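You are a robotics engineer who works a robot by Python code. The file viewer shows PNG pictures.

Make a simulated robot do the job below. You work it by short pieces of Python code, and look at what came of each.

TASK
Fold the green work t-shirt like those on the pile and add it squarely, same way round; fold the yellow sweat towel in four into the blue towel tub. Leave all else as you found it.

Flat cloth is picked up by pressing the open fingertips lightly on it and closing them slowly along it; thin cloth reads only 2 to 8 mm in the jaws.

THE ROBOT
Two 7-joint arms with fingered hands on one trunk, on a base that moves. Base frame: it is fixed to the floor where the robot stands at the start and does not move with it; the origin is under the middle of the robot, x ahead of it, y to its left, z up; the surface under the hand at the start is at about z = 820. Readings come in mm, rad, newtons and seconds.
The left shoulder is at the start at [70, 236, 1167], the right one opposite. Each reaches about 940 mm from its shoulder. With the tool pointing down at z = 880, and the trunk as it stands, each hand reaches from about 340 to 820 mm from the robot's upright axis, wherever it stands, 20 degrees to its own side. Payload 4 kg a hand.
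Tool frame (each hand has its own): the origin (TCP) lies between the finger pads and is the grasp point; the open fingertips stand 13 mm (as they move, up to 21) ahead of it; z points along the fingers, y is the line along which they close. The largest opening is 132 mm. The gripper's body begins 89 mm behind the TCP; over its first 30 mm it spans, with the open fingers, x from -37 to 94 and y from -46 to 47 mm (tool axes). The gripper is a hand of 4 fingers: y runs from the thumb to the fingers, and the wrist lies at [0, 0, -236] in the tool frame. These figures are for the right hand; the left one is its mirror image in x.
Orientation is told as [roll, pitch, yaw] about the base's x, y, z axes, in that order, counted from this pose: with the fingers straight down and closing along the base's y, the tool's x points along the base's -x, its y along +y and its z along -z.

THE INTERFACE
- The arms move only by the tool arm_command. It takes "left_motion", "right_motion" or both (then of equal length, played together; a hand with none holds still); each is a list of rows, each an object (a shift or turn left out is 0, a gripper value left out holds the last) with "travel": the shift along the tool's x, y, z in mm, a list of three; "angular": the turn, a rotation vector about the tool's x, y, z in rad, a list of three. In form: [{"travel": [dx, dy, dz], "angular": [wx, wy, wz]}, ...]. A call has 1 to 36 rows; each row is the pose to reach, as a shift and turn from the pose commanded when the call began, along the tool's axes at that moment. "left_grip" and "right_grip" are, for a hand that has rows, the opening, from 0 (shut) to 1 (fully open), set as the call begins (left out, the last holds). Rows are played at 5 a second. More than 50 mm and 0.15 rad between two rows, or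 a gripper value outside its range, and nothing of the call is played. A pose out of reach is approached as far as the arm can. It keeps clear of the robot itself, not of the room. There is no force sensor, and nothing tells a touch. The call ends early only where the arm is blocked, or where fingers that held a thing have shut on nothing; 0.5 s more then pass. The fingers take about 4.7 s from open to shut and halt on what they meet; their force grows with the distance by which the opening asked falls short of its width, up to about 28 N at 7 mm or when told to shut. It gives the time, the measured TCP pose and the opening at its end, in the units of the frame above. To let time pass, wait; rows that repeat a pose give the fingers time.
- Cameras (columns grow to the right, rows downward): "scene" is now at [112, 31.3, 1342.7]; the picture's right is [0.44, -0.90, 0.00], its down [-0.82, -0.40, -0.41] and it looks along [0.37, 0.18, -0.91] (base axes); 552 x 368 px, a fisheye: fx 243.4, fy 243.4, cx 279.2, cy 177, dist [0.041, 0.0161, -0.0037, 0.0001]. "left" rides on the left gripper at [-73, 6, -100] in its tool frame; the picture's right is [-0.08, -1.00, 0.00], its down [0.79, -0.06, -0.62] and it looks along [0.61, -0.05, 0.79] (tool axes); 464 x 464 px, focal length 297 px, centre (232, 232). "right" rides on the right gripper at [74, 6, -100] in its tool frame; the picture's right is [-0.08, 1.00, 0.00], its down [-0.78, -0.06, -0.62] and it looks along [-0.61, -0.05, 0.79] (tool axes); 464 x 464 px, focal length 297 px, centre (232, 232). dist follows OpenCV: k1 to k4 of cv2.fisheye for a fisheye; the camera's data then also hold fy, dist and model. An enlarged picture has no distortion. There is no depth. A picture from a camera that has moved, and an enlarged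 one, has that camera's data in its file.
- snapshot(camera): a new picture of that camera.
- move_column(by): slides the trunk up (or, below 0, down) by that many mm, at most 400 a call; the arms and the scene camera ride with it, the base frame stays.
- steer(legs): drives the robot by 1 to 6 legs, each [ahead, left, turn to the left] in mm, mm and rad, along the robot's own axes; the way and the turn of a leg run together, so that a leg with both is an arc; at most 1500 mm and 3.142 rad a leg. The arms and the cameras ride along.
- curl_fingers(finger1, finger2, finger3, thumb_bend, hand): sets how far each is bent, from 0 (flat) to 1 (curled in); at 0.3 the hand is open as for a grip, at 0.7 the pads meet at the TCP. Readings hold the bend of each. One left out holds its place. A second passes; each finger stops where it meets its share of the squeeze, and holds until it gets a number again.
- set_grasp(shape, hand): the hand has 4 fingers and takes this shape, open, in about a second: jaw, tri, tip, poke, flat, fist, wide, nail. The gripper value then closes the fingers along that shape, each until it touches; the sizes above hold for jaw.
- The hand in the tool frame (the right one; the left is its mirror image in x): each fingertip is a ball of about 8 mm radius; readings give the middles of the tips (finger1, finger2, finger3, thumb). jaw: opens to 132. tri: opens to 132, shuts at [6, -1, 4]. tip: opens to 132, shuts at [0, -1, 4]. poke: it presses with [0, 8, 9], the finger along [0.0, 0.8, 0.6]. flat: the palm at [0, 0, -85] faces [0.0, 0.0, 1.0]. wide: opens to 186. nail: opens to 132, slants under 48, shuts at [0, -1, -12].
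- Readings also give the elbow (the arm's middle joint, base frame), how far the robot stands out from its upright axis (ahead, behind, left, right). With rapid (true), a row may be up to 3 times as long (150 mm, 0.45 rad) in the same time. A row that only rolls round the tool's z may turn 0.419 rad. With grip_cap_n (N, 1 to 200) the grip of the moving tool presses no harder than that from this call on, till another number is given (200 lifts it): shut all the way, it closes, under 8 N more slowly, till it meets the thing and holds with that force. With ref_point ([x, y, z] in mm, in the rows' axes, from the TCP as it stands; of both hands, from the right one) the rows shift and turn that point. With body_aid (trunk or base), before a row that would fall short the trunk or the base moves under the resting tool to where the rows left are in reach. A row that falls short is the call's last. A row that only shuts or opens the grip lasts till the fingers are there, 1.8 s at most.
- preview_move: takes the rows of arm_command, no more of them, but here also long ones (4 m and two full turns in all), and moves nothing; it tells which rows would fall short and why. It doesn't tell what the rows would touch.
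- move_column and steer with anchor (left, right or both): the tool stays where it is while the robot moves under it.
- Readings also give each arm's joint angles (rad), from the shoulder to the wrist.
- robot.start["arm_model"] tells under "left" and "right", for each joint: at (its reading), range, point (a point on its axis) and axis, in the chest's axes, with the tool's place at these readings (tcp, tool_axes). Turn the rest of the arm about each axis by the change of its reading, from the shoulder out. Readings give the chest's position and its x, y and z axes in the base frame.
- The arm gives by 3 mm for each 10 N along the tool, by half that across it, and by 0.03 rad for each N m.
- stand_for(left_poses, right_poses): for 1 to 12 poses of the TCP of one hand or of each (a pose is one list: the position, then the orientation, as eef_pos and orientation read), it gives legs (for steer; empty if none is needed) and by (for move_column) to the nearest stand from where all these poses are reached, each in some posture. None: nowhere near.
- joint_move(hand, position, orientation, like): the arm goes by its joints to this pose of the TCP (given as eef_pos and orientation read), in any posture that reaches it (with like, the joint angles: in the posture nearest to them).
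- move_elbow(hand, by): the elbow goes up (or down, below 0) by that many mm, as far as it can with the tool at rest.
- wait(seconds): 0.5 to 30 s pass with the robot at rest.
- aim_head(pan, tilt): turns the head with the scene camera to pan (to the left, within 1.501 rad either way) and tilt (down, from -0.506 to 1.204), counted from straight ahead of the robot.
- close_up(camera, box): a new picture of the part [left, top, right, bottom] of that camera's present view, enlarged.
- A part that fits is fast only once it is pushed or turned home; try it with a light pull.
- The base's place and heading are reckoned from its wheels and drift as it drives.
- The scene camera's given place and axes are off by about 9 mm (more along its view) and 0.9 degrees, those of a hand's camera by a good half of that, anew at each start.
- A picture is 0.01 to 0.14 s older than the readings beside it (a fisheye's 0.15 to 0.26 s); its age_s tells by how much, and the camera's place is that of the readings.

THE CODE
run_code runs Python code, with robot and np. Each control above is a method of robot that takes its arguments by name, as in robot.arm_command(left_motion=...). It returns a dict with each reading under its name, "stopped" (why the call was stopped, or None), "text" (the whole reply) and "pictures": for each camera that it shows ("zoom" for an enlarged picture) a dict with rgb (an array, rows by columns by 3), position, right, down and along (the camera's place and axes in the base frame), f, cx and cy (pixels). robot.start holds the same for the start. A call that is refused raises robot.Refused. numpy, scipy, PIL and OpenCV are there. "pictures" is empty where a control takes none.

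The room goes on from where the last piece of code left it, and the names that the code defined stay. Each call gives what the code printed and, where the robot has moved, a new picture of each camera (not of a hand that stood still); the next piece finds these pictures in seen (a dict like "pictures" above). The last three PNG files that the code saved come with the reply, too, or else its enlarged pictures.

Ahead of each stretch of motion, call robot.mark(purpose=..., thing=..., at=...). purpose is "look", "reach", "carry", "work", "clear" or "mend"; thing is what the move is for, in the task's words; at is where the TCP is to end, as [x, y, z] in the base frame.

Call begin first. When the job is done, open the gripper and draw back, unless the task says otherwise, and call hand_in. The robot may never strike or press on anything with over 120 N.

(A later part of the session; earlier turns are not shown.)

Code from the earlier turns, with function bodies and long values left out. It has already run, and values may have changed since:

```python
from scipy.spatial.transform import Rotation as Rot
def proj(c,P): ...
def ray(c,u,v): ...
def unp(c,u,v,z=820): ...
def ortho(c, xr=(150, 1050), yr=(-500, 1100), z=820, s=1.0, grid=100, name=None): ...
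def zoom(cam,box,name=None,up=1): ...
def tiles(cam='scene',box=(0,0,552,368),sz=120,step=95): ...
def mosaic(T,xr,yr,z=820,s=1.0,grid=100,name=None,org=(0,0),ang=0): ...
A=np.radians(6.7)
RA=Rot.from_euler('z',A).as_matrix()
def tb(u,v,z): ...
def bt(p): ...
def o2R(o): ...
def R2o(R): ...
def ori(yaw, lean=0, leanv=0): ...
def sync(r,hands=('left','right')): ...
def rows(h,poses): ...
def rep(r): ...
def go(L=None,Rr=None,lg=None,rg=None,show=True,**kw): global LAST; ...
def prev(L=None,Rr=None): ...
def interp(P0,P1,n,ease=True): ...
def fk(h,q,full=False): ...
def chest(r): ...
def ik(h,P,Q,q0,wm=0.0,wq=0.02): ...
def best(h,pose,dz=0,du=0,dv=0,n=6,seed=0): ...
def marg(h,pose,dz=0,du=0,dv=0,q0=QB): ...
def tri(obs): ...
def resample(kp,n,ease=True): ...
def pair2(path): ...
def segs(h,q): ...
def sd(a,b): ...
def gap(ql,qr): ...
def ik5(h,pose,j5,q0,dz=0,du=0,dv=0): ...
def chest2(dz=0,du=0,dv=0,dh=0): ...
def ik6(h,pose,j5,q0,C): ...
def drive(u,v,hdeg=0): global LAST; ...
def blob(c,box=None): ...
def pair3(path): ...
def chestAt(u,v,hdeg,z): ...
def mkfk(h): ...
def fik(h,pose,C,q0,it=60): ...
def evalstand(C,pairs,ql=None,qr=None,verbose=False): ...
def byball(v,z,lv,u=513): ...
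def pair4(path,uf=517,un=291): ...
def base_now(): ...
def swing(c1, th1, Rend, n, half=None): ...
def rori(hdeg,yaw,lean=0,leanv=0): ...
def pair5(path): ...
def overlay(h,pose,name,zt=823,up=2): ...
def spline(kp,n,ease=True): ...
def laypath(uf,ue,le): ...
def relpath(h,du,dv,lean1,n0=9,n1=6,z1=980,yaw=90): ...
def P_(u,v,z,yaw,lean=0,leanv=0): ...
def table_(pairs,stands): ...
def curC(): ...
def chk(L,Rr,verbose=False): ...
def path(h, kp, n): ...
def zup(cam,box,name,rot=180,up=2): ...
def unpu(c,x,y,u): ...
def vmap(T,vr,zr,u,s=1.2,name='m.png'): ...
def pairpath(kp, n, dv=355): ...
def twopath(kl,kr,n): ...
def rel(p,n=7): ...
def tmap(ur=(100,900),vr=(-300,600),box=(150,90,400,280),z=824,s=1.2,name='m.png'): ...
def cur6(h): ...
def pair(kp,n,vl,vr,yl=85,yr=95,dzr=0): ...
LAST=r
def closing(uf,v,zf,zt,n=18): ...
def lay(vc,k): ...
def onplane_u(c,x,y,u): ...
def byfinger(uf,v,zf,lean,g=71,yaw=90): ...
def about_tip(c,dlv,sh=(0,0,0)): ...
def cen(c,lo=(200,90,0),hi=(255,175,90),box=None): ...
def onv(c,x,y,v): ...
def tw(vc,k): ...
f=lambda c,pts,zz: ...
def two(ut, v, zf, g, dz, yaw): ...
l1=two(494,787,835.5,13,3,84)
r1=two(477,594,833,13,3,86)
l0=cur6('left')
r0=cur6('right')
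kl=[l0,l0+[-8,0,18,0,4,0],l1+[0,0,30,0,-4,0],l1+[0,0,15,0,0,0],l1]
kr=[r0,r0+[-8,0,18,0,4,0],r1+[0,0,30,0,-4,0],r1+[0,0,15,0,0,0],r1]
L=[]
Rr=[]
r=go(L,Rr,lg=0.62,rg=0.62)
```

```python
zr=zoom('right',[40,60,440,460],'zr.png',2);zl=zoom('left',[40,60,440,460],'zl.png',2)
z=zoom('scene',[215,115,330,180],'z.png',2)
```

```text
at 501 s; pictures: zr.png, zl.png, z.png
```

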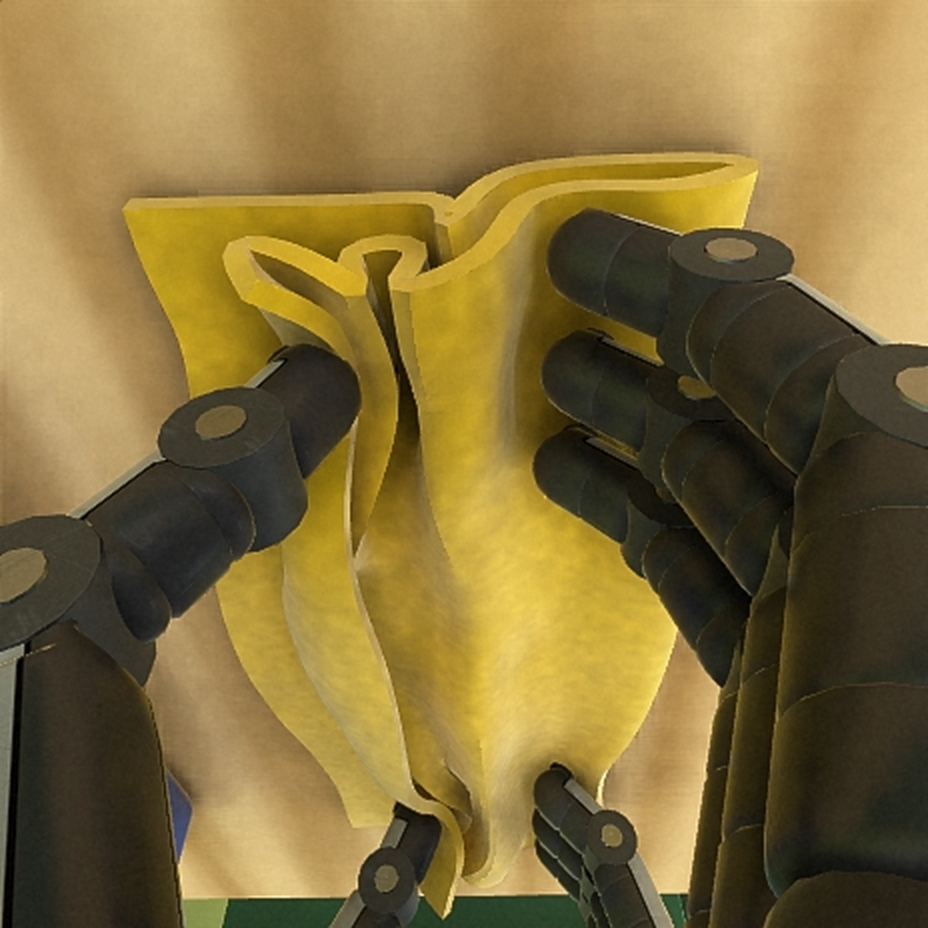

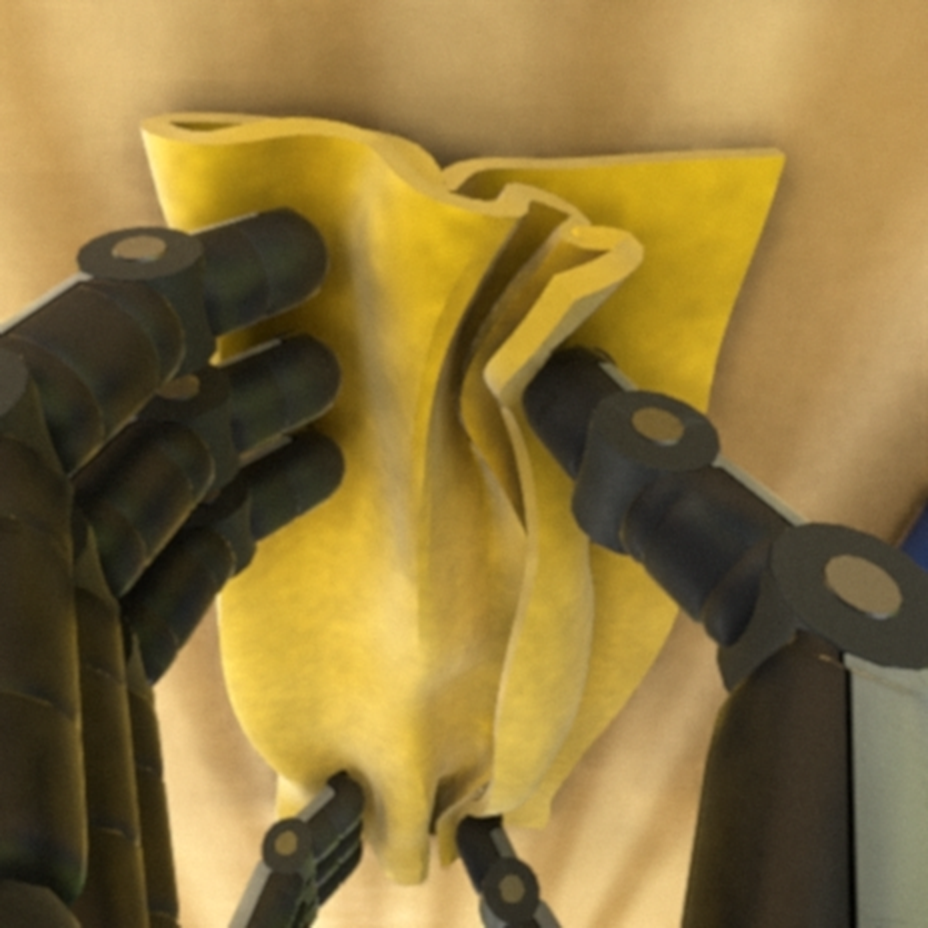

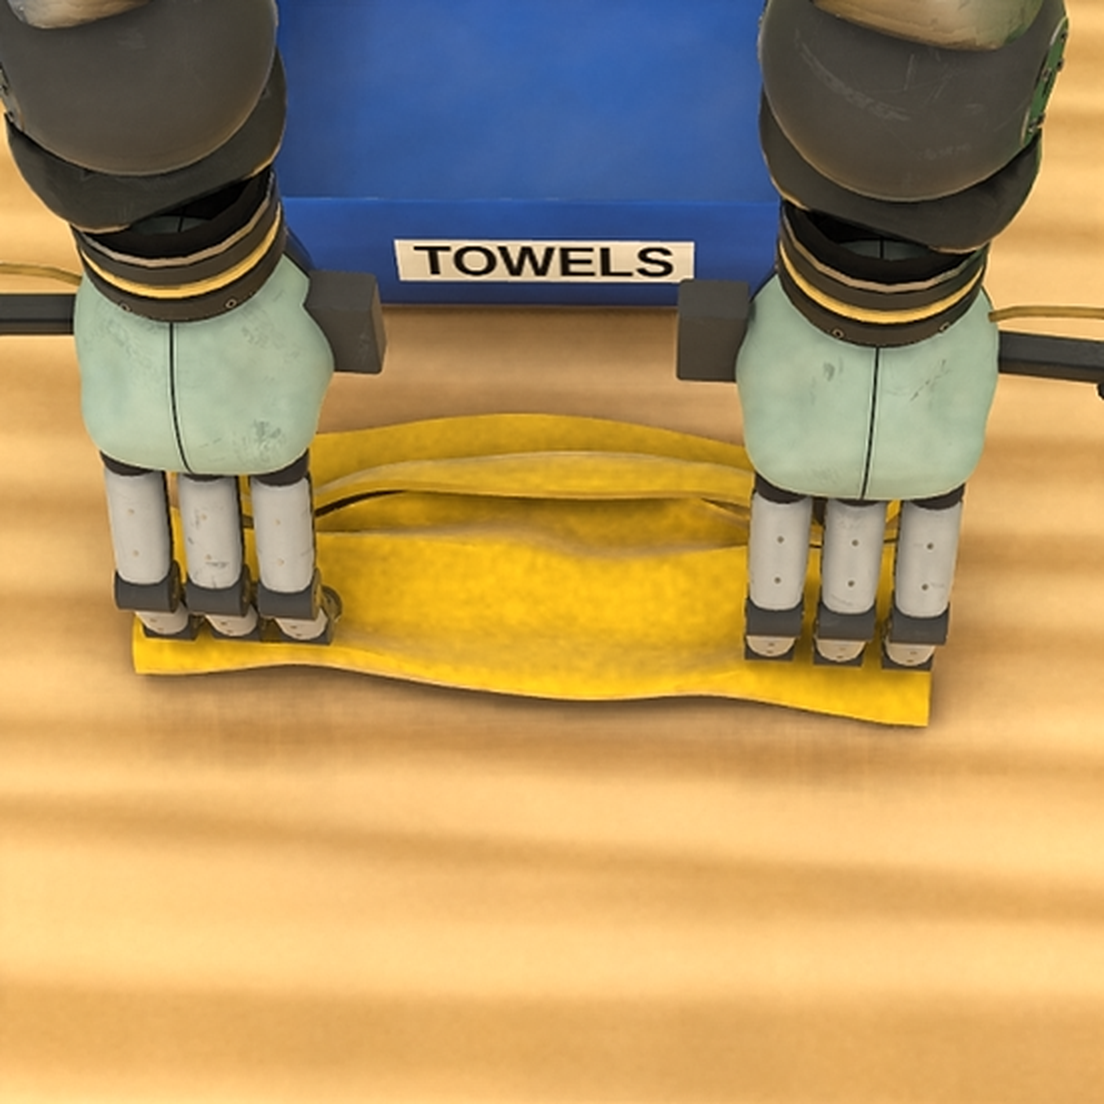

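```python
l0=cur6('left');r0=cur6('right')
kl=[l0,l0+[3,0,4,0,-2,0],l0+[10,0,10,0,-4,0],l0+[8,0,42,0,-2,0]];kr=[r0,r0+[3,0,4,0,-2,0],r0+[10,0,10,0,-4,0],r0+[8,0,44,0,-2,0]]
L,Rr=twopath(kl,kr,8)
r=go(L,Rr)
z=zoom('scene',[215,115,330,180],'z.png',2)
```

```text
t 503.5 stopped None
left uvz [445.7 789.4 884.8] err [ 0.1 -1.3  0.7] rot [-0.001 -0.002 -0.   ] w 78.0 bend [0.46, 0.46, 0.46, 0.47]
   tips [[-22.7, 47.4, 5.1], [0.5, 46.6, 6.6], [22.7, 47.6, 5.6], [-0.4, -48.5, 4.3]] j [1.649, 0.356, -2.08, 1.459, -1.072, 0.068, -0.545]
right uvz [433.5 596.9 884. ] err [-0.6 -0.8  0.4] rot [-0.    -0.001  0.004] w 76.7 bend [0.46, 0.46, 0.47, 0.48]
   tips [[23.0, 46.8, 4.8], [-0.8, 47.4, 6.3], [-23.4, 47.2, 5.0], [-0.1, -47.5, 3.2]] j [1.634, 0.204, -2.059, 1.403, -1.087, 0.079, -0.304]
at 503 s; pictures: scene, right, left, z.png
```

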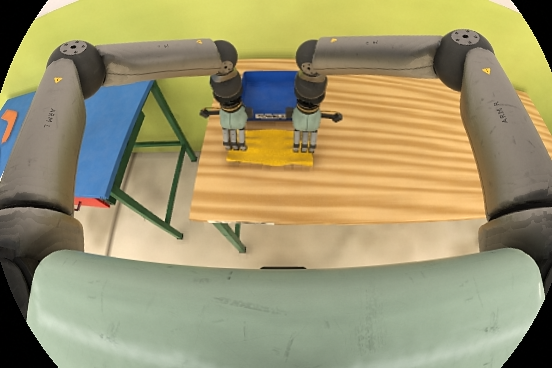

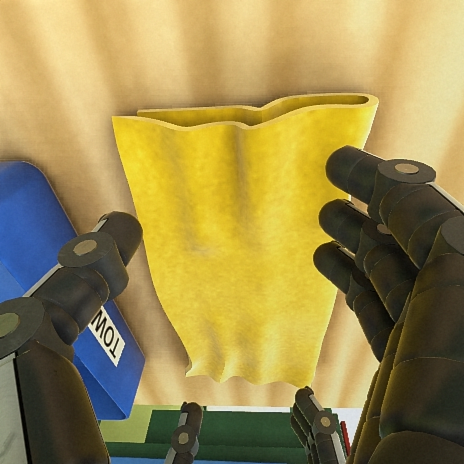

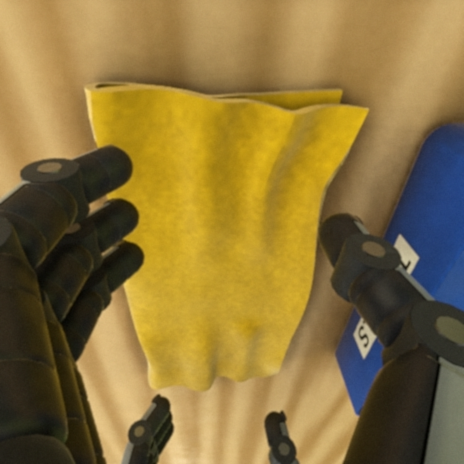

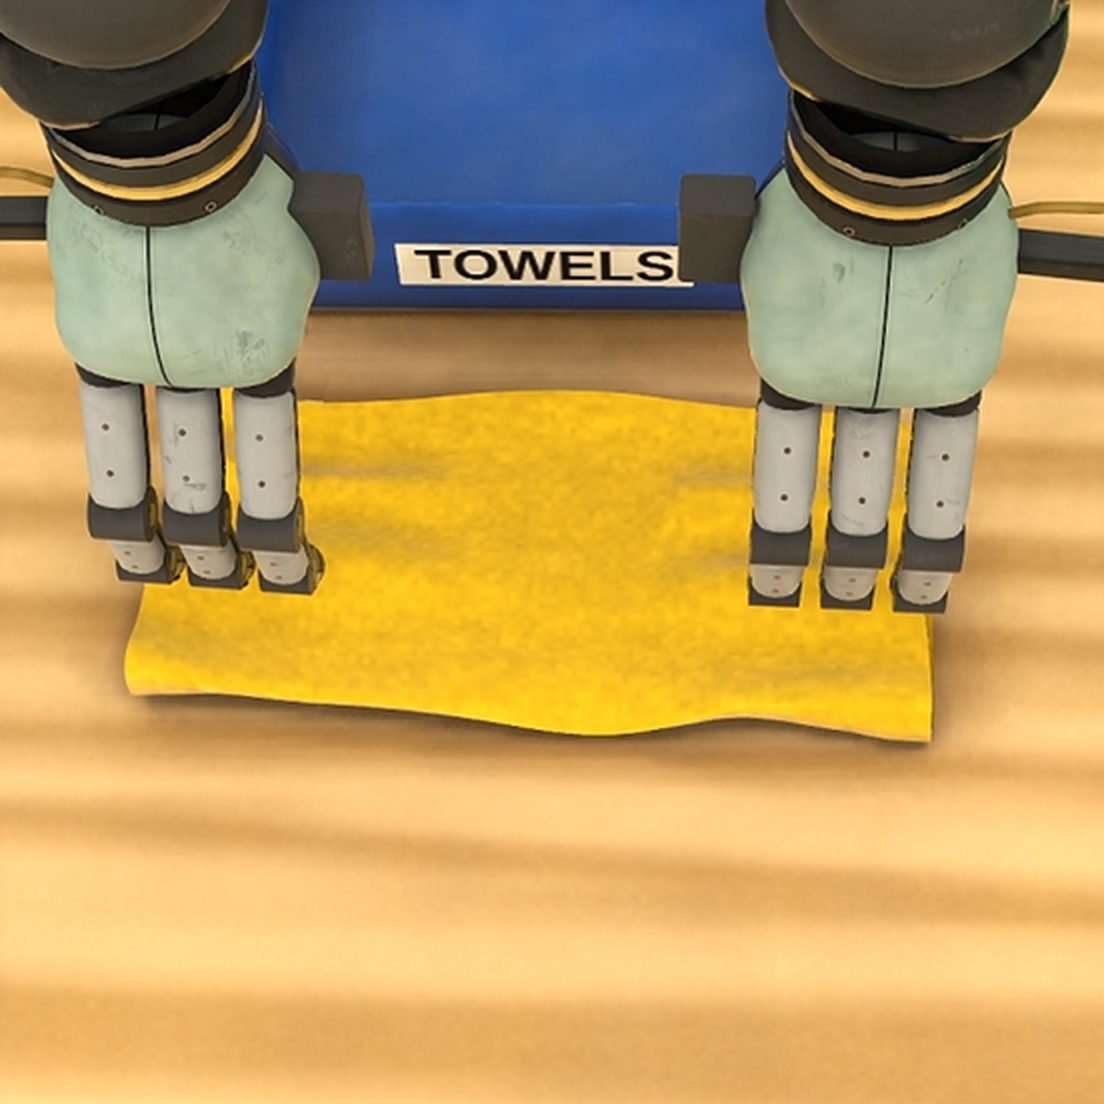

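```python
cl=seen['left'];cr=seen['right']
print('L: fold',f(cl,[(86,88)],832),'top corner',f(cl,[(368,108)],829),'bottom corner',f(cl,[(342,90)],824),'side',f(cl,[(150,89),(230,101),(290,111)],830))
print('R: fold',f(cr,[(377,100)],832),'top corner',f(cr,[(112,117)],829),'bottom corner',f(cr,[(138,110)],824),'side',f(cr,[(330,104),(250,126),(180,128)],832))
print('tri top L',tri([(cl,368,108),(cr,187,376)]),'top R',tri([(cr,112,117),(cl,279,371)]),'fold L',tri([(cl,86,88),(cr,310,385)]),'fold R',tri([(cr,377,100),(cl,150,386)]))
print('scene',[bt(unp(z,x/2,y/2,829)).round(0)[:2].tolist() for x,y in[(128,692),(400,712),(600,735),(750,718),(931,740),(320,402),(560,390),(750,408)]])
```

```text
L: fold [[383.0, 832.0]] top corner [[520.0, 816.0]] bottom corner [[507.0, 824.0]] side [[412.0, 830.0], [449.0, 823.0], [480.0, 817.0]]
R: fold [[364.0, 570.0]] top corner [[495.0, 563.0]] bottom corner [[482.0, 562.0]] side [[385.0, 569.0], [424.0, 575.0], [460.0, 572.0]]
tri top L (array([515.1, 819.3, 839.3]), [[-0.0, 0.0], [-0.0, 0.0]]) top R (array([491.4, 561. , 835.2]), [[0.5, -0.1], [0.3, 0.1]]) fold L (array([389.7, 834.1, 843.5]), [[5.2, -0.2], [2.1, 0.8]]) fold R (array([364.9, 567.4, 843. ]), [[6.6, 0.4], [2.7, -1.1]])
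scene [[374.0, 827.0], [365.0, 734.0], [355.0, 667.0], [361.0, 616.0], [352.0, 555.0], [496.0, 767.0], [500.0, 680.0], [491.0, 611.0]]
at 503 s; pictures: none, as the robot has not moved
```

```python
robot.mark(purpose='reach',thing='middle of the halved yellow sweat towel',at=tb(440,695,840).tolist())
kl=[cur6('left'),[444,755,895,55,0,0],[440,712,888,15,0,-1],[440,695,866,-5,0,-1],[440,695,840,-5,0,-1]]
kr=[cur6('right'),[420,520,915,88,0,0],[400,455,945,90,0,0],[385,425,960,90,0,0],[380,415,965,90,0,0]]
L,Rr=twopath(kl,kr,17)
print(chk(L,Rr));pv=prev(L,Rr)
if 'every row' in pv['text']: r=go(L,Rr,lg=0.44)
z=zoom('scene',[205,105,335,195],'z.png',2)
```

```text
(np.float64(6.278120505344511e-13), np.float64(0.34596295179150305), 192)
every row is in reach
left fingertips at the last pose, as now bent (base frame): [[378.0, 788.0, 836.0], [355.0, 787.0, 835.0], [332.0, 787.0, 836.0], [357.0, 692.0, 835.0]]
right fingertips at the last pose, as now bent (base frame): [[285.0, 427.0, 960.0], [282.0, 450.0, 959.0], [279.0, 473.0, 960.0], [376.0, 461.0, 962.0]]
t 508.0 stopped None
left uvz [440.2 693.9 840.2] err [ 0.2 -1.1  0.2] rot [0.004 0.001 0.001] w 58.0 bend [0.53, 0.52, 0.53, 0.52]
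   tips [[-22.6, 37.0, 5.0], [0.3, 37.0, 5.3], [23.3, 37.0, 5.5], [0.8, -38.9, 4.1]] j [1.599, 0.021, -2.224, 1.187, -0.981, 0.248, -1.979]
right uvz [379.8 413.8 964.3] err [-0.2 -1.2 -0.7] rot [ 0.005 -0.    -0.004] w 79.1 bend [0.45, 0.45, 0.46, 0.47]
   tips [[23.2, 48.6, 5.0], [-0.6, 48.2, 6.3], [-22.7, 48.4, 4.5], [1.0, -49.7, 2.8]] j [1.881, 0.71, -2.124, 1.799, -1.176, 0.15, -0.531]
at 508 s; pictures: scene, right, left, z.png
```

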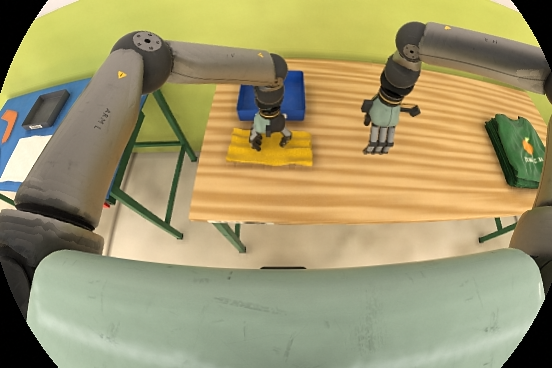

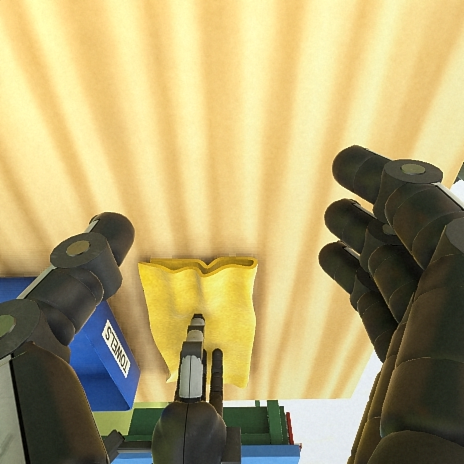

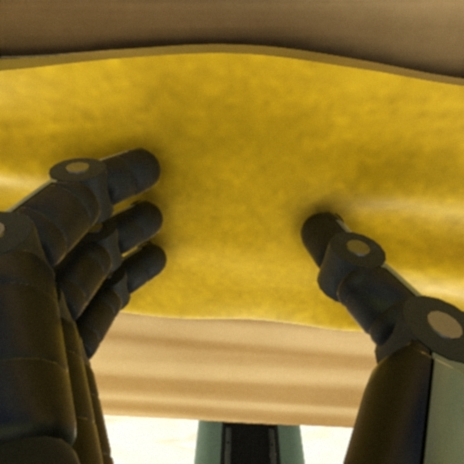

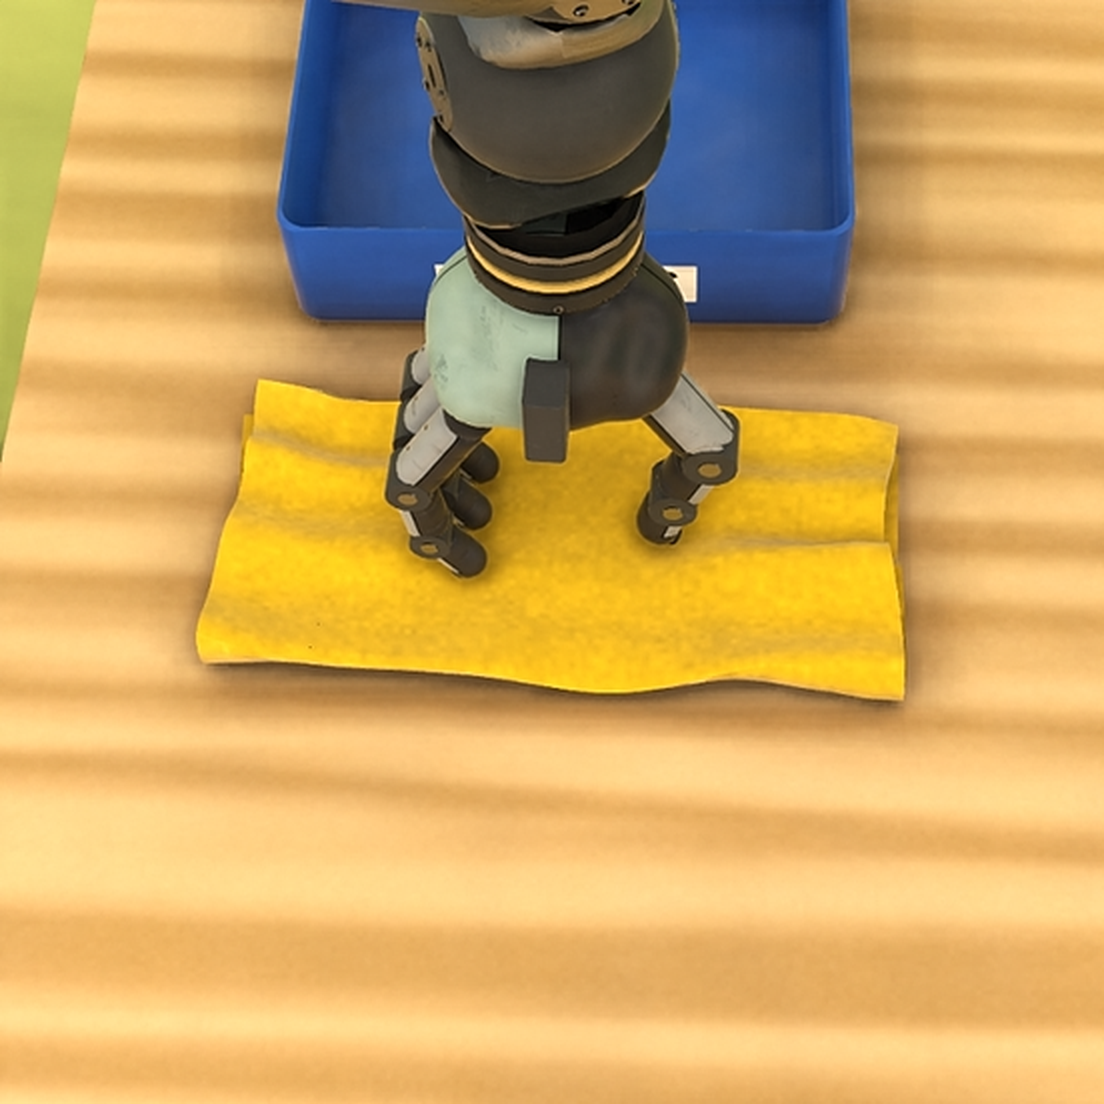

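```python
robot.mark(purpose='work',thing='fold the yellow sweat towel in four',at=tb(440,695,1000).tolist())
L=[P_(440,695.5,838.5,-5,0,-1)]*2
r=go(L,None)
L=[P_(440,695.5,838,-5,0,-1)]*12
r=go(L,None,lg=0)
z=zoom('scene',[205,105,335,195],'z.png',2)
```

```text
t 508.5 stopped None
left uvz [440.3 693.8 839.2] err [ 0.3 -1.7  0.7] rot [0.004 0.001 0.001] w 58.0 bend [0.53, 0.52, 0.53, 0.52]
   tips [[-22.6, 37.0, 5.0], [0.3, 37.0, 5.3], [23.3, 37.0, 5.5], [0.8, -38.9, 4.1]] j [1.595, 0.019, -2.225, 1.182, -0.981, 0.248, -1.979]
right uvz [379.7 413.7 964.4] err [-0.3 -1.3 -0.6] rot [ 0.005 -0.    -0.004] w 79.1 bend [0.45, 0.45, 0.46, 0.47]
   tips [[23.2, 48.6, 5.0], [-0.6, 48.2, 6.3], [-22.7, 48.4, 4.5], [1.0, -49.7, 2.8]] j [1.881, 0.712, -2.124, 1.799, -1.176, 0.15, -0.531]
t 514.1 stopped None
left uvz [440.2 694.7 839.2] err [ 0.2 -0.8  1.2] rot [ 0.006 -0.     0.003] w 1.9 bend [0.74, 0.69, 0.73, 0.67]
   tips [[-23.3, -1.2, 4.3], [0.2, 8.5, 5.1], [23.3, 2.4, 4.7], [-0.2, -12.8, 3.4]] j [1.597, 0.019, -2.225, 1.183, -0.981, 0.246, -1.979]
right uvz [379.7 413.8 964.4] err [-0.3 -1.2 -0.6] rot [ 0.005 -0.    -0.004] w 79.1 bend [0.45, 0.45, 0.46, 0.47]
   tips [[23.2, 48.6, 5.0], [-0.6, 48.2, 6.3], [-22.7, 48.4, 4.5], [1.0, -49.7, 2.8]] j [1.881, 0.712, -2.124, 1.798, -1.176, 0.15, -0.531]
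at 514 s; pictures: scene, left, z.png
```

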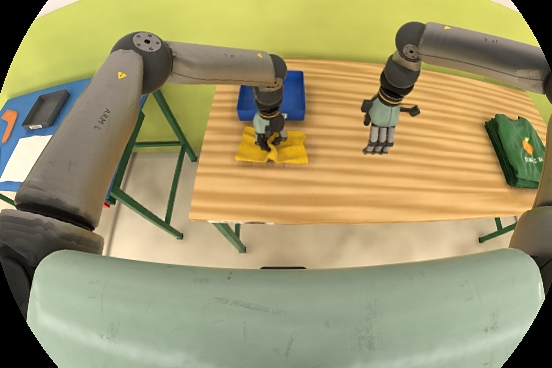

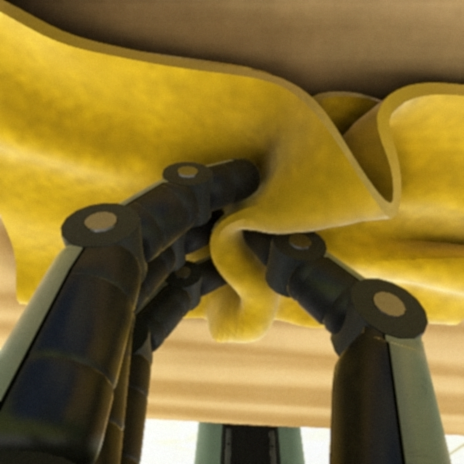

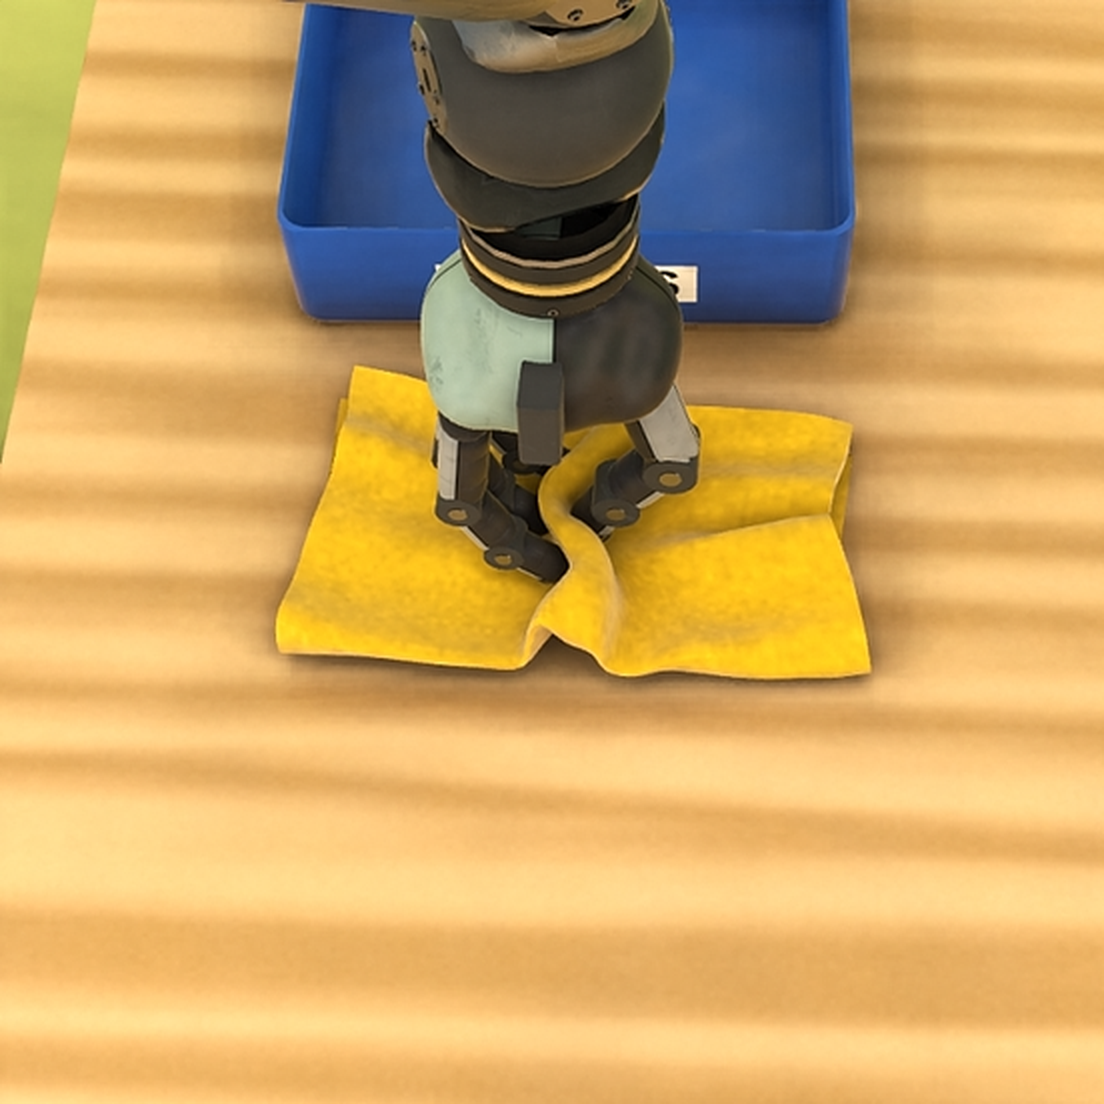

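```python
l0=cur6('left')
L=path('left',np.array([l0,[440,695.5,895,-5,0,0]]),6)
r=go(L,None)
z=zoom('scene',[205,105,335,195],'z.png',2);zr=zoom('right',[110,230,300,420],'zr.png',2)
```

```text
t 515.7 stopped None
left uvz [439.7 694.1 895.3] err [-0.3 -1.4  0.3] rot [-0.    -0.002  0.002] w 1.4 bend [0.74, 0.69, 0.73, 0.67]
   tips [[-22.8, -1.9, 3.0], [-0.4, 9.9, 5.7], [23.1, -0.2, 3.1], [-0.2, -12.8, 3.4]] j [1.703, 0.08, -2.168, 1.304, -1.03, 0.269, -1.951]
right uvz [379.8 413.8 964.4] err [-0.2 -1.2 -0.6] rot [ 0.005 -0.    -0.004] w 79.1 bend [0.45, 0.45, 0.46, 0.47]
   tips [[23.2, 48.6, 5.0], [-0.6, 48.2, 6.3], [-22.7, 48.4, 4.5], [1.0, -49.7, 2.8]] j [1.881, 0.712, -2.124, 1.799, -1.176, 0.15, -0.531]
at 516 s; pictures: scene, left, z.png, zr.png
```

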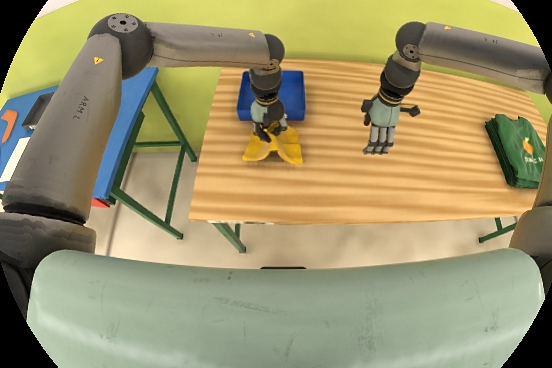

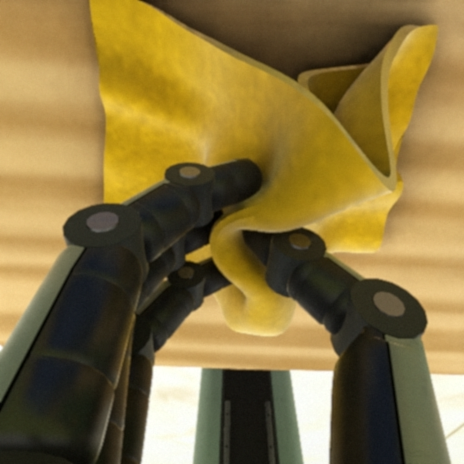

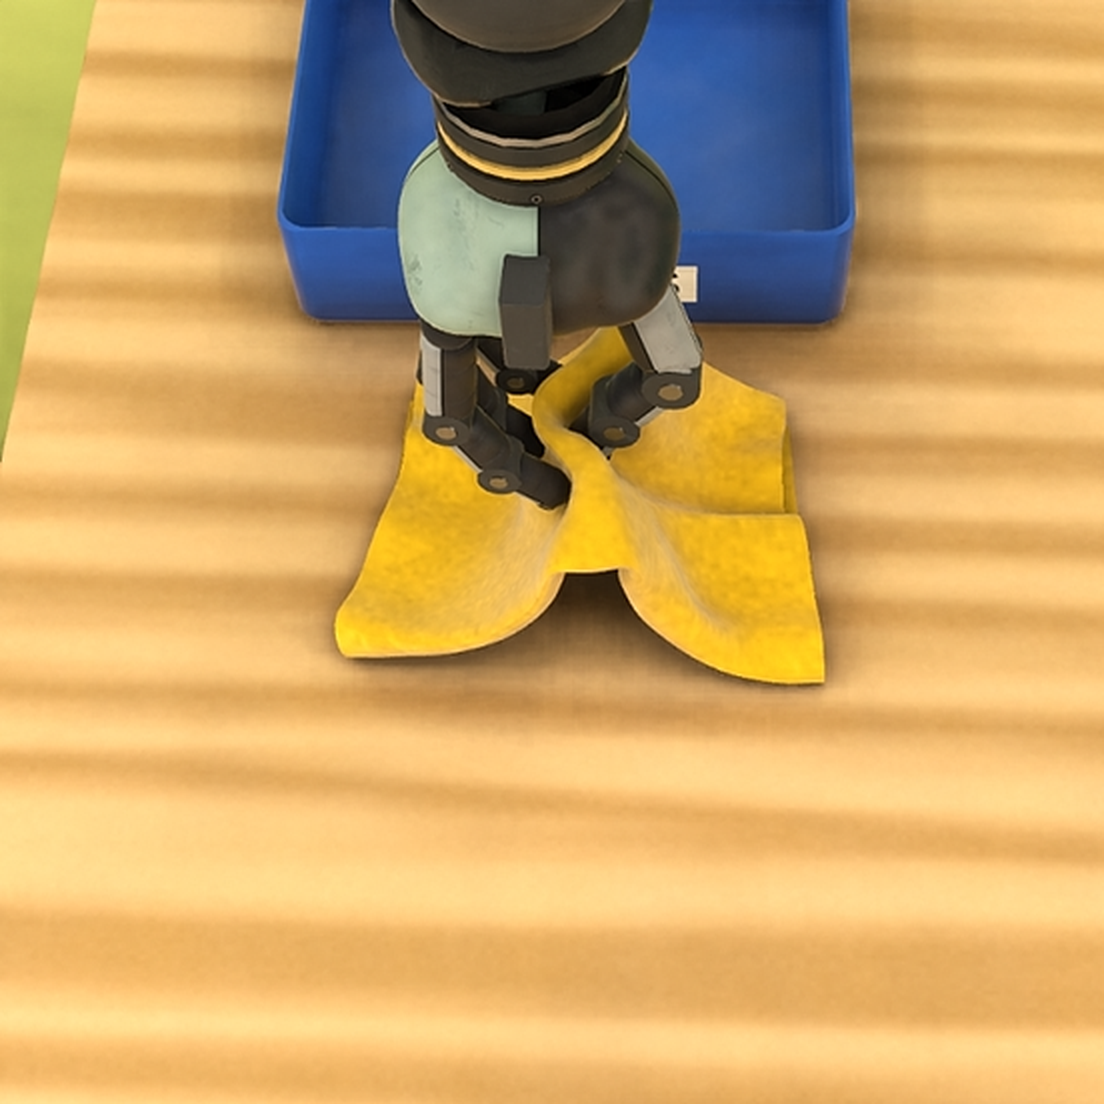

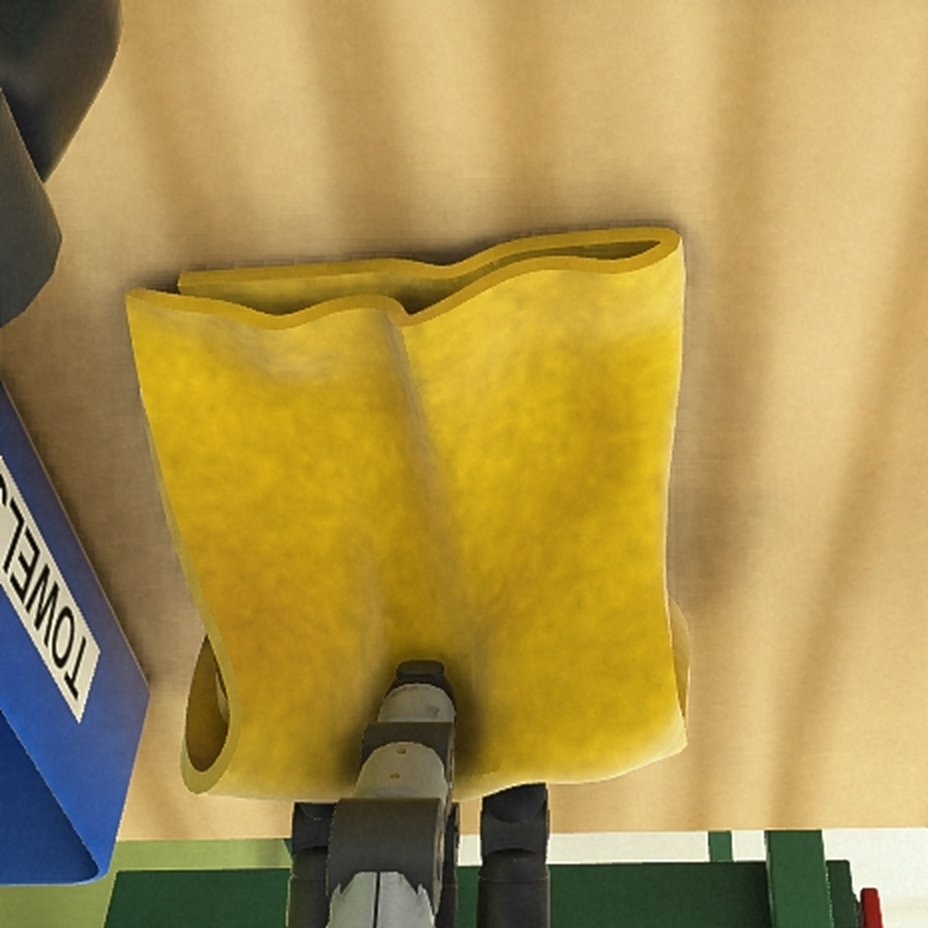

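```python
robot.mark(purpose='carry',thing='yellow sweat towel',at=tb(440,695,985).tolist())
l0=cur6('left')
L=path('left',np.array([l0,[440,695.5,935,-5,0,0],[440,695,965,5,0,0],[440,695,980,45,0,0],[440,695,985,88,0,0]]),18)
pv=prev(L,None)
if 'every row' in pv['text']: r=go(L,None)
z=zoom('scene',[205,85,335,195],'z.png',2);zr=zoom('right',[90,260,300,464],'zr.png',2)
```

```text
every row is in reach
left fingertips at the last pose, as now bent (base frame): [[356.0, 763.0, 982.0], [346.0, 739.0, 979.0], [358.0, 717.0, 982.0], [369.0, 741.0, 982.0]]
t 519.7 stopped None
left uvz [439.8 693.7 984.9] err [-0.2 -1.3 -0.1] rot [ 0.004 -0.003  0.003] w 0.3 bend [0.75, 0.69, 0.75, 0.68]
   tips [[-22.6, -3.6, 2.9], [-0.4, 9.9, 5.7], [23.2, -2.8, 2.3], [0.4, -10.3, 1.7]] j [1.794, 0.145, -1.983, 1.365, -1.243, 0.283, -0.365]
right uvz [379.9 413.9 964.3] err [-0.1 -1.1 -0.7] rot [ 0.005 -0.    -0.004] w 79.1 bend [0.45, 0.45, 0.46, 0.47]
   tips [[23.2, 48.6, 5.0], [-0.6, 48.2, 6.3], [-22.7, 48.4, 4.5], [1.0, -49.7, 2.8]] j [1.88, 0.712, -2.124, 1.799, -1.176, 0.15, -0.531]
at 520 s; pictures: scene, left, z.png, zr.png
```

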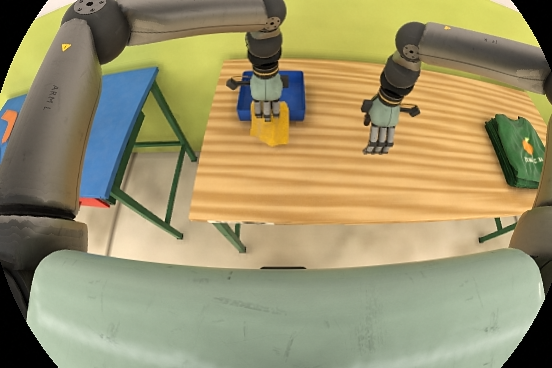

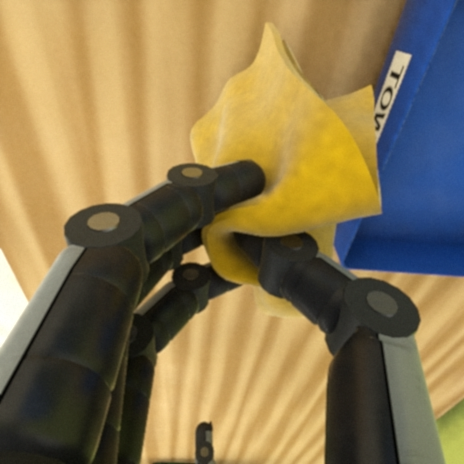

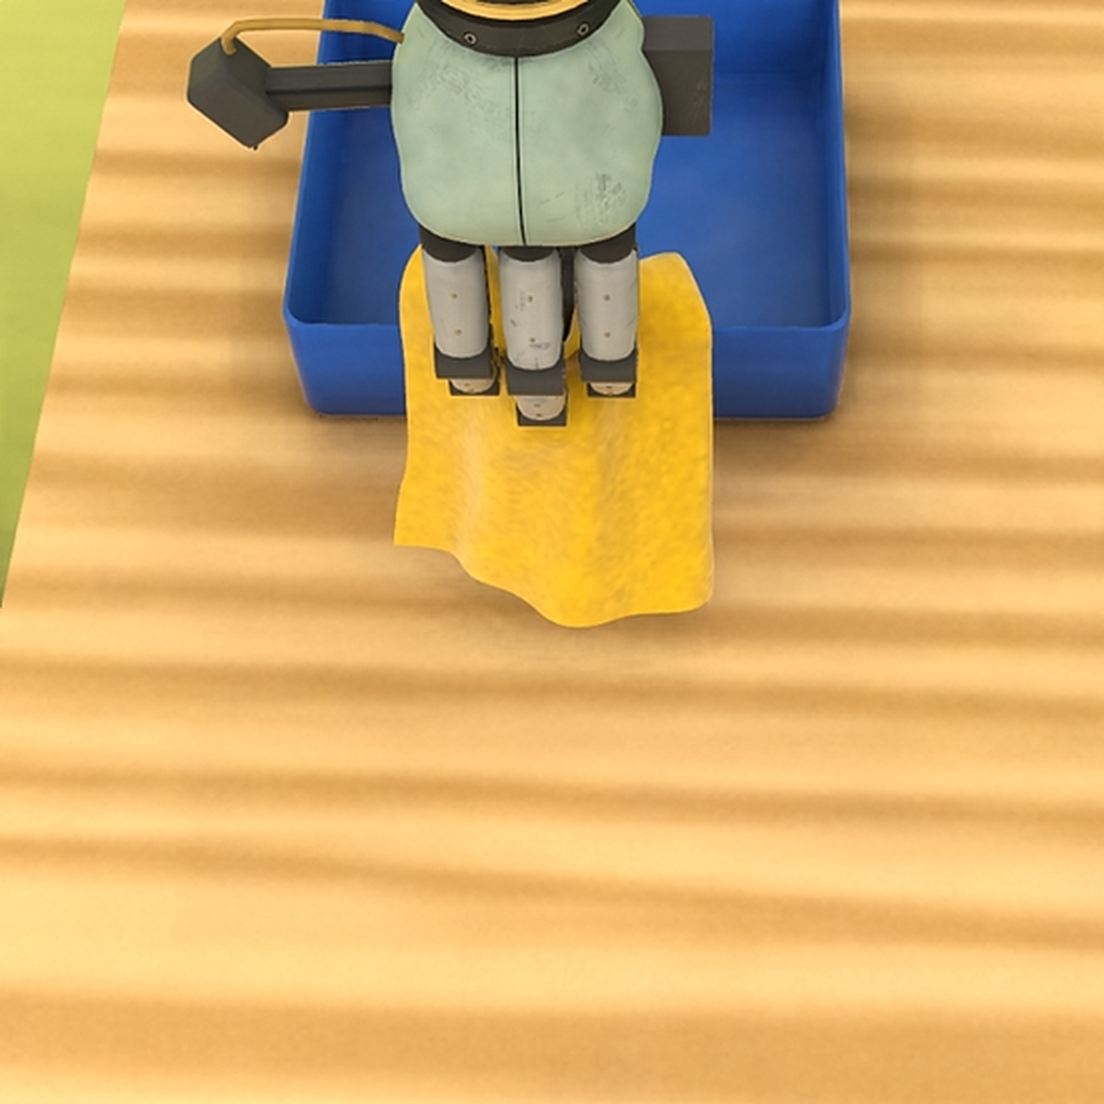

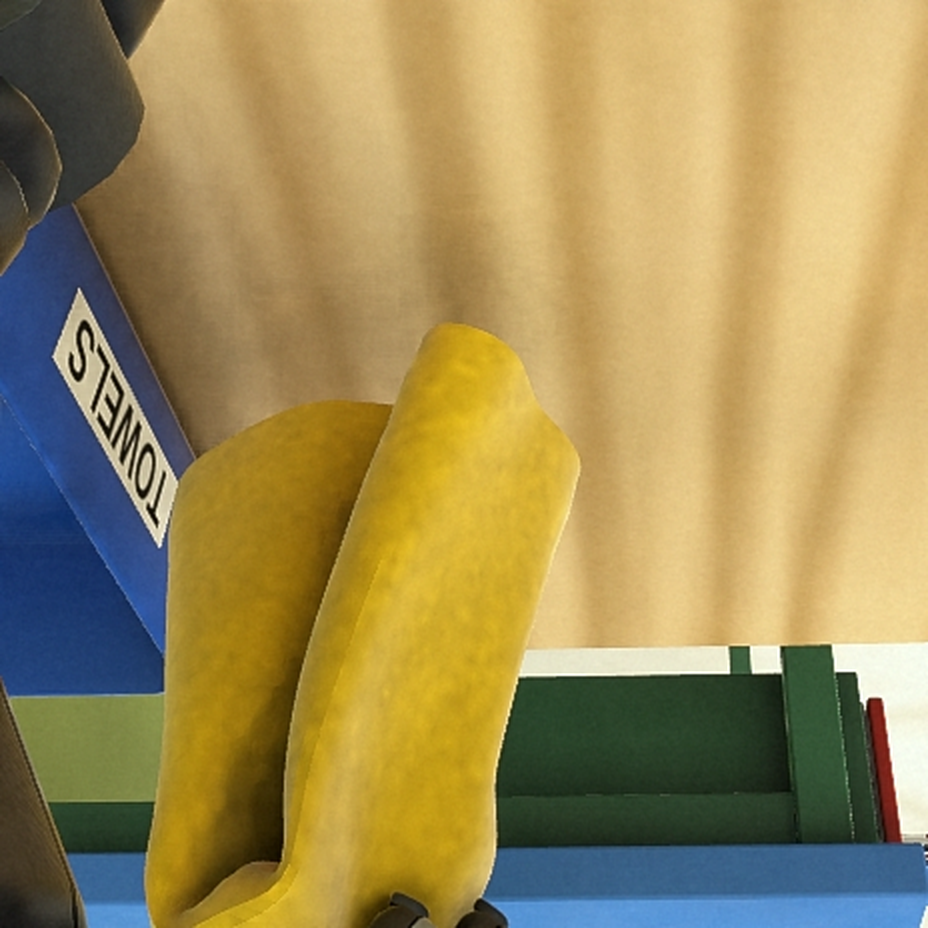

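```python
ql0=np.array(LAST['left_joint angles'])
K=[(440,985,0),(520,955,0),(570,935,3),(620,915,6),(665,890,10),(690,860,15),(695,850,15),(712,850,0),(712,950,0)]
def evalL(C,poses,q):
    E=0;M=9
    for p in poses:
        q,e,m=fik('left',p,C,q);E=max(E,e);M=min(M,m)
    return round(E,1),round(M,2)
for ub,vb in[(-40,667),(0,667),(-40,540),(0,540),(15,540),(0,460)]:
    print(ub,vb,[(cz,evalL(chestAt(ub,vb,0,cz),[P_(u,695,z,88,le) for u,z,le in K],ql0)) for cz in(1311,1250,1190)])
cr=seen['right'];cl=seen['left']
print('tub from L', f(cl,[(337,262),(410,0)],820), f(cl,[(350,262),(464,276),(395,125),(440,20)],878))
print('ends',tri([(z,700/2,605/2),(zr,460/2,325/2)]), tri([(z,397/2,544/2),(cl,270,22)]))
```

```text
-40 667 [(1311, (np.float64(293.1), np.float64(0.0))), (1250, (np.float64(262.8), np.float64(0.0))), (1190, (np.float64(274.4), np.float64(0.0)))]
0 667 [(1311, (np.float64(262.8), np.float64(0.0))), (1250, (np.float64(246.8), np.float64(0.0))), (1190, (np.float64(280.2), np.float64(0.0)))]
-40 540 [(1311, (np.float64(294.9), np.float64(0.0))), (1250, (np.float64(286.1), np.float64(0.0))), (1190, (np.float64(277.2), np.float64(0.0)))]
0 540 [(1311, (np.float64(268.0), np.float64(0.0))), (1250, (np.float64(274.0), np.float64(0.0))), (1190, (np.float64(260.2), np.float64(0.0)))]
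15 540 [(1311, (np.float64(270.6), np.float64(0.0))), (1250, (np.float64(233.2), np.float64(0.0))), (1190, (np.float64(215.5), np.float64(0.0)))]
0 460 [(1311, (np.float64(310.5), np.float64(0.0))), (1250, (np.float64(279.4), np.float64(0.0))), (1190, (np.float64(274.0), np.float64(0.0)))]
tub from L [[578.0, 519.0], [563.0, 772.0]] [[559.0, 574.0], [679.0, 560.0], [553.0, 703.0], [556.0, 763.0]]
ends (array([432.6, 634.2, 856.7]), [[-2.8, -13.9], [17.5, -13.3]]) (array([464.1, 755.8, 838.3]), [[-0.2, 0.1], [0.0, 0.3]])
at 520 s; pictures: none, as the robot has not moved
```

```python
def evalL2(C,poses,q):
    o=[]
    for p in poses:
        q2,e,m=fik('left',p,C,q);o.append((int(e),round(float(m),2)))
        if e<5:q=q2
    return o
K=[(440,985,0),(570,935,0),(620,915,0),(665,890,0),(695,850,0),(712,850,0),(712,950,0),(695,850,10),(695,850,-15)]
for ub,vb,cz in[(0,667,1311),(0,540,1311),(0,540,1230),(0,460,1230),(20,500,1200),(0,540,1150)]:
    print(ub,vb,cz,evalL2(chestAt(ub,vb,0,cz),[P_(u,695,z,88,le) for u,z,le in K],ql0))
for u in(410,430,450): print(u,[onplane_u(z,x/2,y/2,u).tolist() for x,y in[(397,544),(470,575),(570,627),(705,603)]])
for v in(635,660,695): print(v,[onv(zr,x/2,y/2,v) for x,y in[(450,323),(580,462),(330,402),(190,465),(150,880),(290,880)]])
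```

```text
0 667 1311 [(0, 0.45), (0, 0.41), (0, 0.38), (0, 0.22), (142, 0.0), (238, 0.0), (112, 0.0), (257, 0.0), (0, 0.38)]
0 540 1311 [(0, 0.39), (0, 0.39), (0, 0.39), (0, 0.37), (0, 0.24), (45, 0.0), (0, 0.21), (240, 0.0), (0, 0.52)]
0 540 1230 [(0, 0.36), (0, 0.36), (0, 0.35), (0, 0.34), (0, 0.31), (0, 0.18), (0, 0.17), (175, 0.0), (0, 0.47)]
0 460 1230 [(0, 0.29), (0, 0.32), (0, 0.33), (0, 0.32), (0, 0.32), (0, 0.26), (0, 0.2), (168, 0.0), (0, 0.48)]
20 500 1200 [(0, 0.27), (0, 0.34), (0, 0.33), (0, 0.33), (0, 0.33), (0, 0.31), (0, 0.24), (35, 0.0), (0, 0.46)]
0 540 1150 [(0, 0.37), (0, 0.33), (0, 0.32), (0, 0.29), (0, 0.28), (0, 0.19), (0, 0.0), (164, 0.0), (0, 0.42)]
410 [[410.0, 745.0, 912.0], [410.0, 720.0, 892.0], [410.0, 684.0, 856.0], [410.0, 631.0, 871.0]]
430 [[430.0, 749.0, 885.0], [430.0, 723.0, 864.0], [430.0, 685.0, 827.0], [430.0, 630.0, 843.0]]
450 [[450.0, 753.0, 858.0], [450.0, 725.0, 836.0], [450.0, 685.0, 797.0], [450.0, 628.0, 814.0]]
635 [[444.0, 635.0, 863.0], [409.0, 635.0, 903.0], [472.0, 635.0, 884.0], [504.0, 635.0, 899.0], [490.0, 635.0, 983.0], [462.0, 635.0, 984.0]]
660 [[450.0, 660.0, 846.0], [412.0, 660.0, 889.0], [481.0, 660.0, 869.0], [515.0, 660.0, 885.0], [499.0, 660.0, 976.0], [470.0, 660.0, 977.0]]
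695 [[458.0, 695.0, 822.0], [416.0, 695.0, 870.0], [492.0, 695.0, 848.0], [530.0, 695.0, 866.0], [513.0, 695.0, 967.0], [480.0, 695.0, 967.0]]
at 520 s; pictures: none, as the robot has not moved
```

```python
K=[(580,500,985,88,0),(625,500,975,130,0),(660,515,950,178,0),(662,580,935,178,5),(662,630,915,178,12),(662,675,890,178,20),(662,700,860,178,25),(662,725,856,178,25),(662,730,950,178,10)]
for ub,vb,cz in[(-5,470,1311),(-5,440,1311),(-30,470,1311),(-5,470,1260),(10,470,1311)]:
    print(ub,vb,cz,evalL2(chestAt(ub,vb,0,cz),[P_(u,v,z_,y,0,lv) for u,v,z_,y,lv in K],ql0))
```

```text
-5 470 1311 [(0, 0.4), (0, 0.36), (0, 0.33), (0, 0.4), (0, 0.46), (0, 0.48), (0, 0.48), (0, 0.47), (0, 0.4)]
-5 440 1311 [(0, 0.4), (0, 0.37), (0, 0.34), (0, 0.4), (0, 0.46), (0, 0.47), (0, 0.47), (0, 0.46), (0, 0.39)]
-30 470 1311 [(0, 0.38), (0, 0.33), (0, 0.18), (0, 0.36), (0, 0.44), (0, 0.47), (0, 0.45), (0, 0.39), (0, 0.37)]
-5 470 1260 [(0, 0.39), (0, 0.35), (0, 0.31), (0, 0.38), (0, 0.44), (0, 0.47), (0, 0.48), (0, 0.47), (0, 0.36)]
10 470 1311 [(0, 0.41), (0, 0.38), (0, 0.35), (0, 0.41), (0, 0.47), (0, 0.48), (0, 0.48), (0, 0.47), (0, 0.41)]
at 520 s; pictures: none, as the robot has not moved
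```

```python
robot.mark(purpose='carry',thing='yellow sweat towel to the blue towel tub',at=tb(574,497,985).tolist())
x,y,h=LAST['robot x, y, heading'];Rh=Rot.from_euler('z',-h).as_matrix()
d1=Rh@(RA@np.array([35,-190,0.]));d2=Rh@(RA@np.array([97,-10,0.]))
r=robot.steer(legs=[[float(d1[0]),float(d1[1]),0.0],[float(d2[0]),float(d2[1]),0.0]]);LAST=r;sync(r)
x,y,h=r['robot x, y, heading'];print(bt([x,y,0]).round(1),np.degrees(h-A).round(2));rep(r)
z=zoom('scene',[170,70,320,220],'z.png',2)
```

```text
[ -8.9 471.1   0. ] -1.31
t 523.3 stopped None
left uvz [573.4 490.9 983.3] err [0. 0. 0.] rot [-0. -0.  0.] w 0.3 bend [0.75, 0.69, 0.75, 0.68]
   tips [[-22.6, -3.6, 2.9], [-0.4, 9.9, 5.7], [23.2, -2.8, 2.3], [0.4, -10.3, 1.7]] j [1.792, 0.143, -1.984, 1.36, -1.243, 0.288, -0.374]
right uvz [512.1 211.5 963. ] err [0. 0. 0.] rot [0. 0. 0.] w 79.1 bend [0.45, 0.45, 0.46, 0.47]
   tips [[23.2, 48.6, 5.0], [0.1, 47.8, 5.1], [-22.7, 48.4, 4.5], [1.0, -49.7, 2.8]] j [1.88, 0.71, -2.124, 1.796, -1.175, 0.15, -0.532]
at 523 s; pictures: scene, right, left, z.png
```

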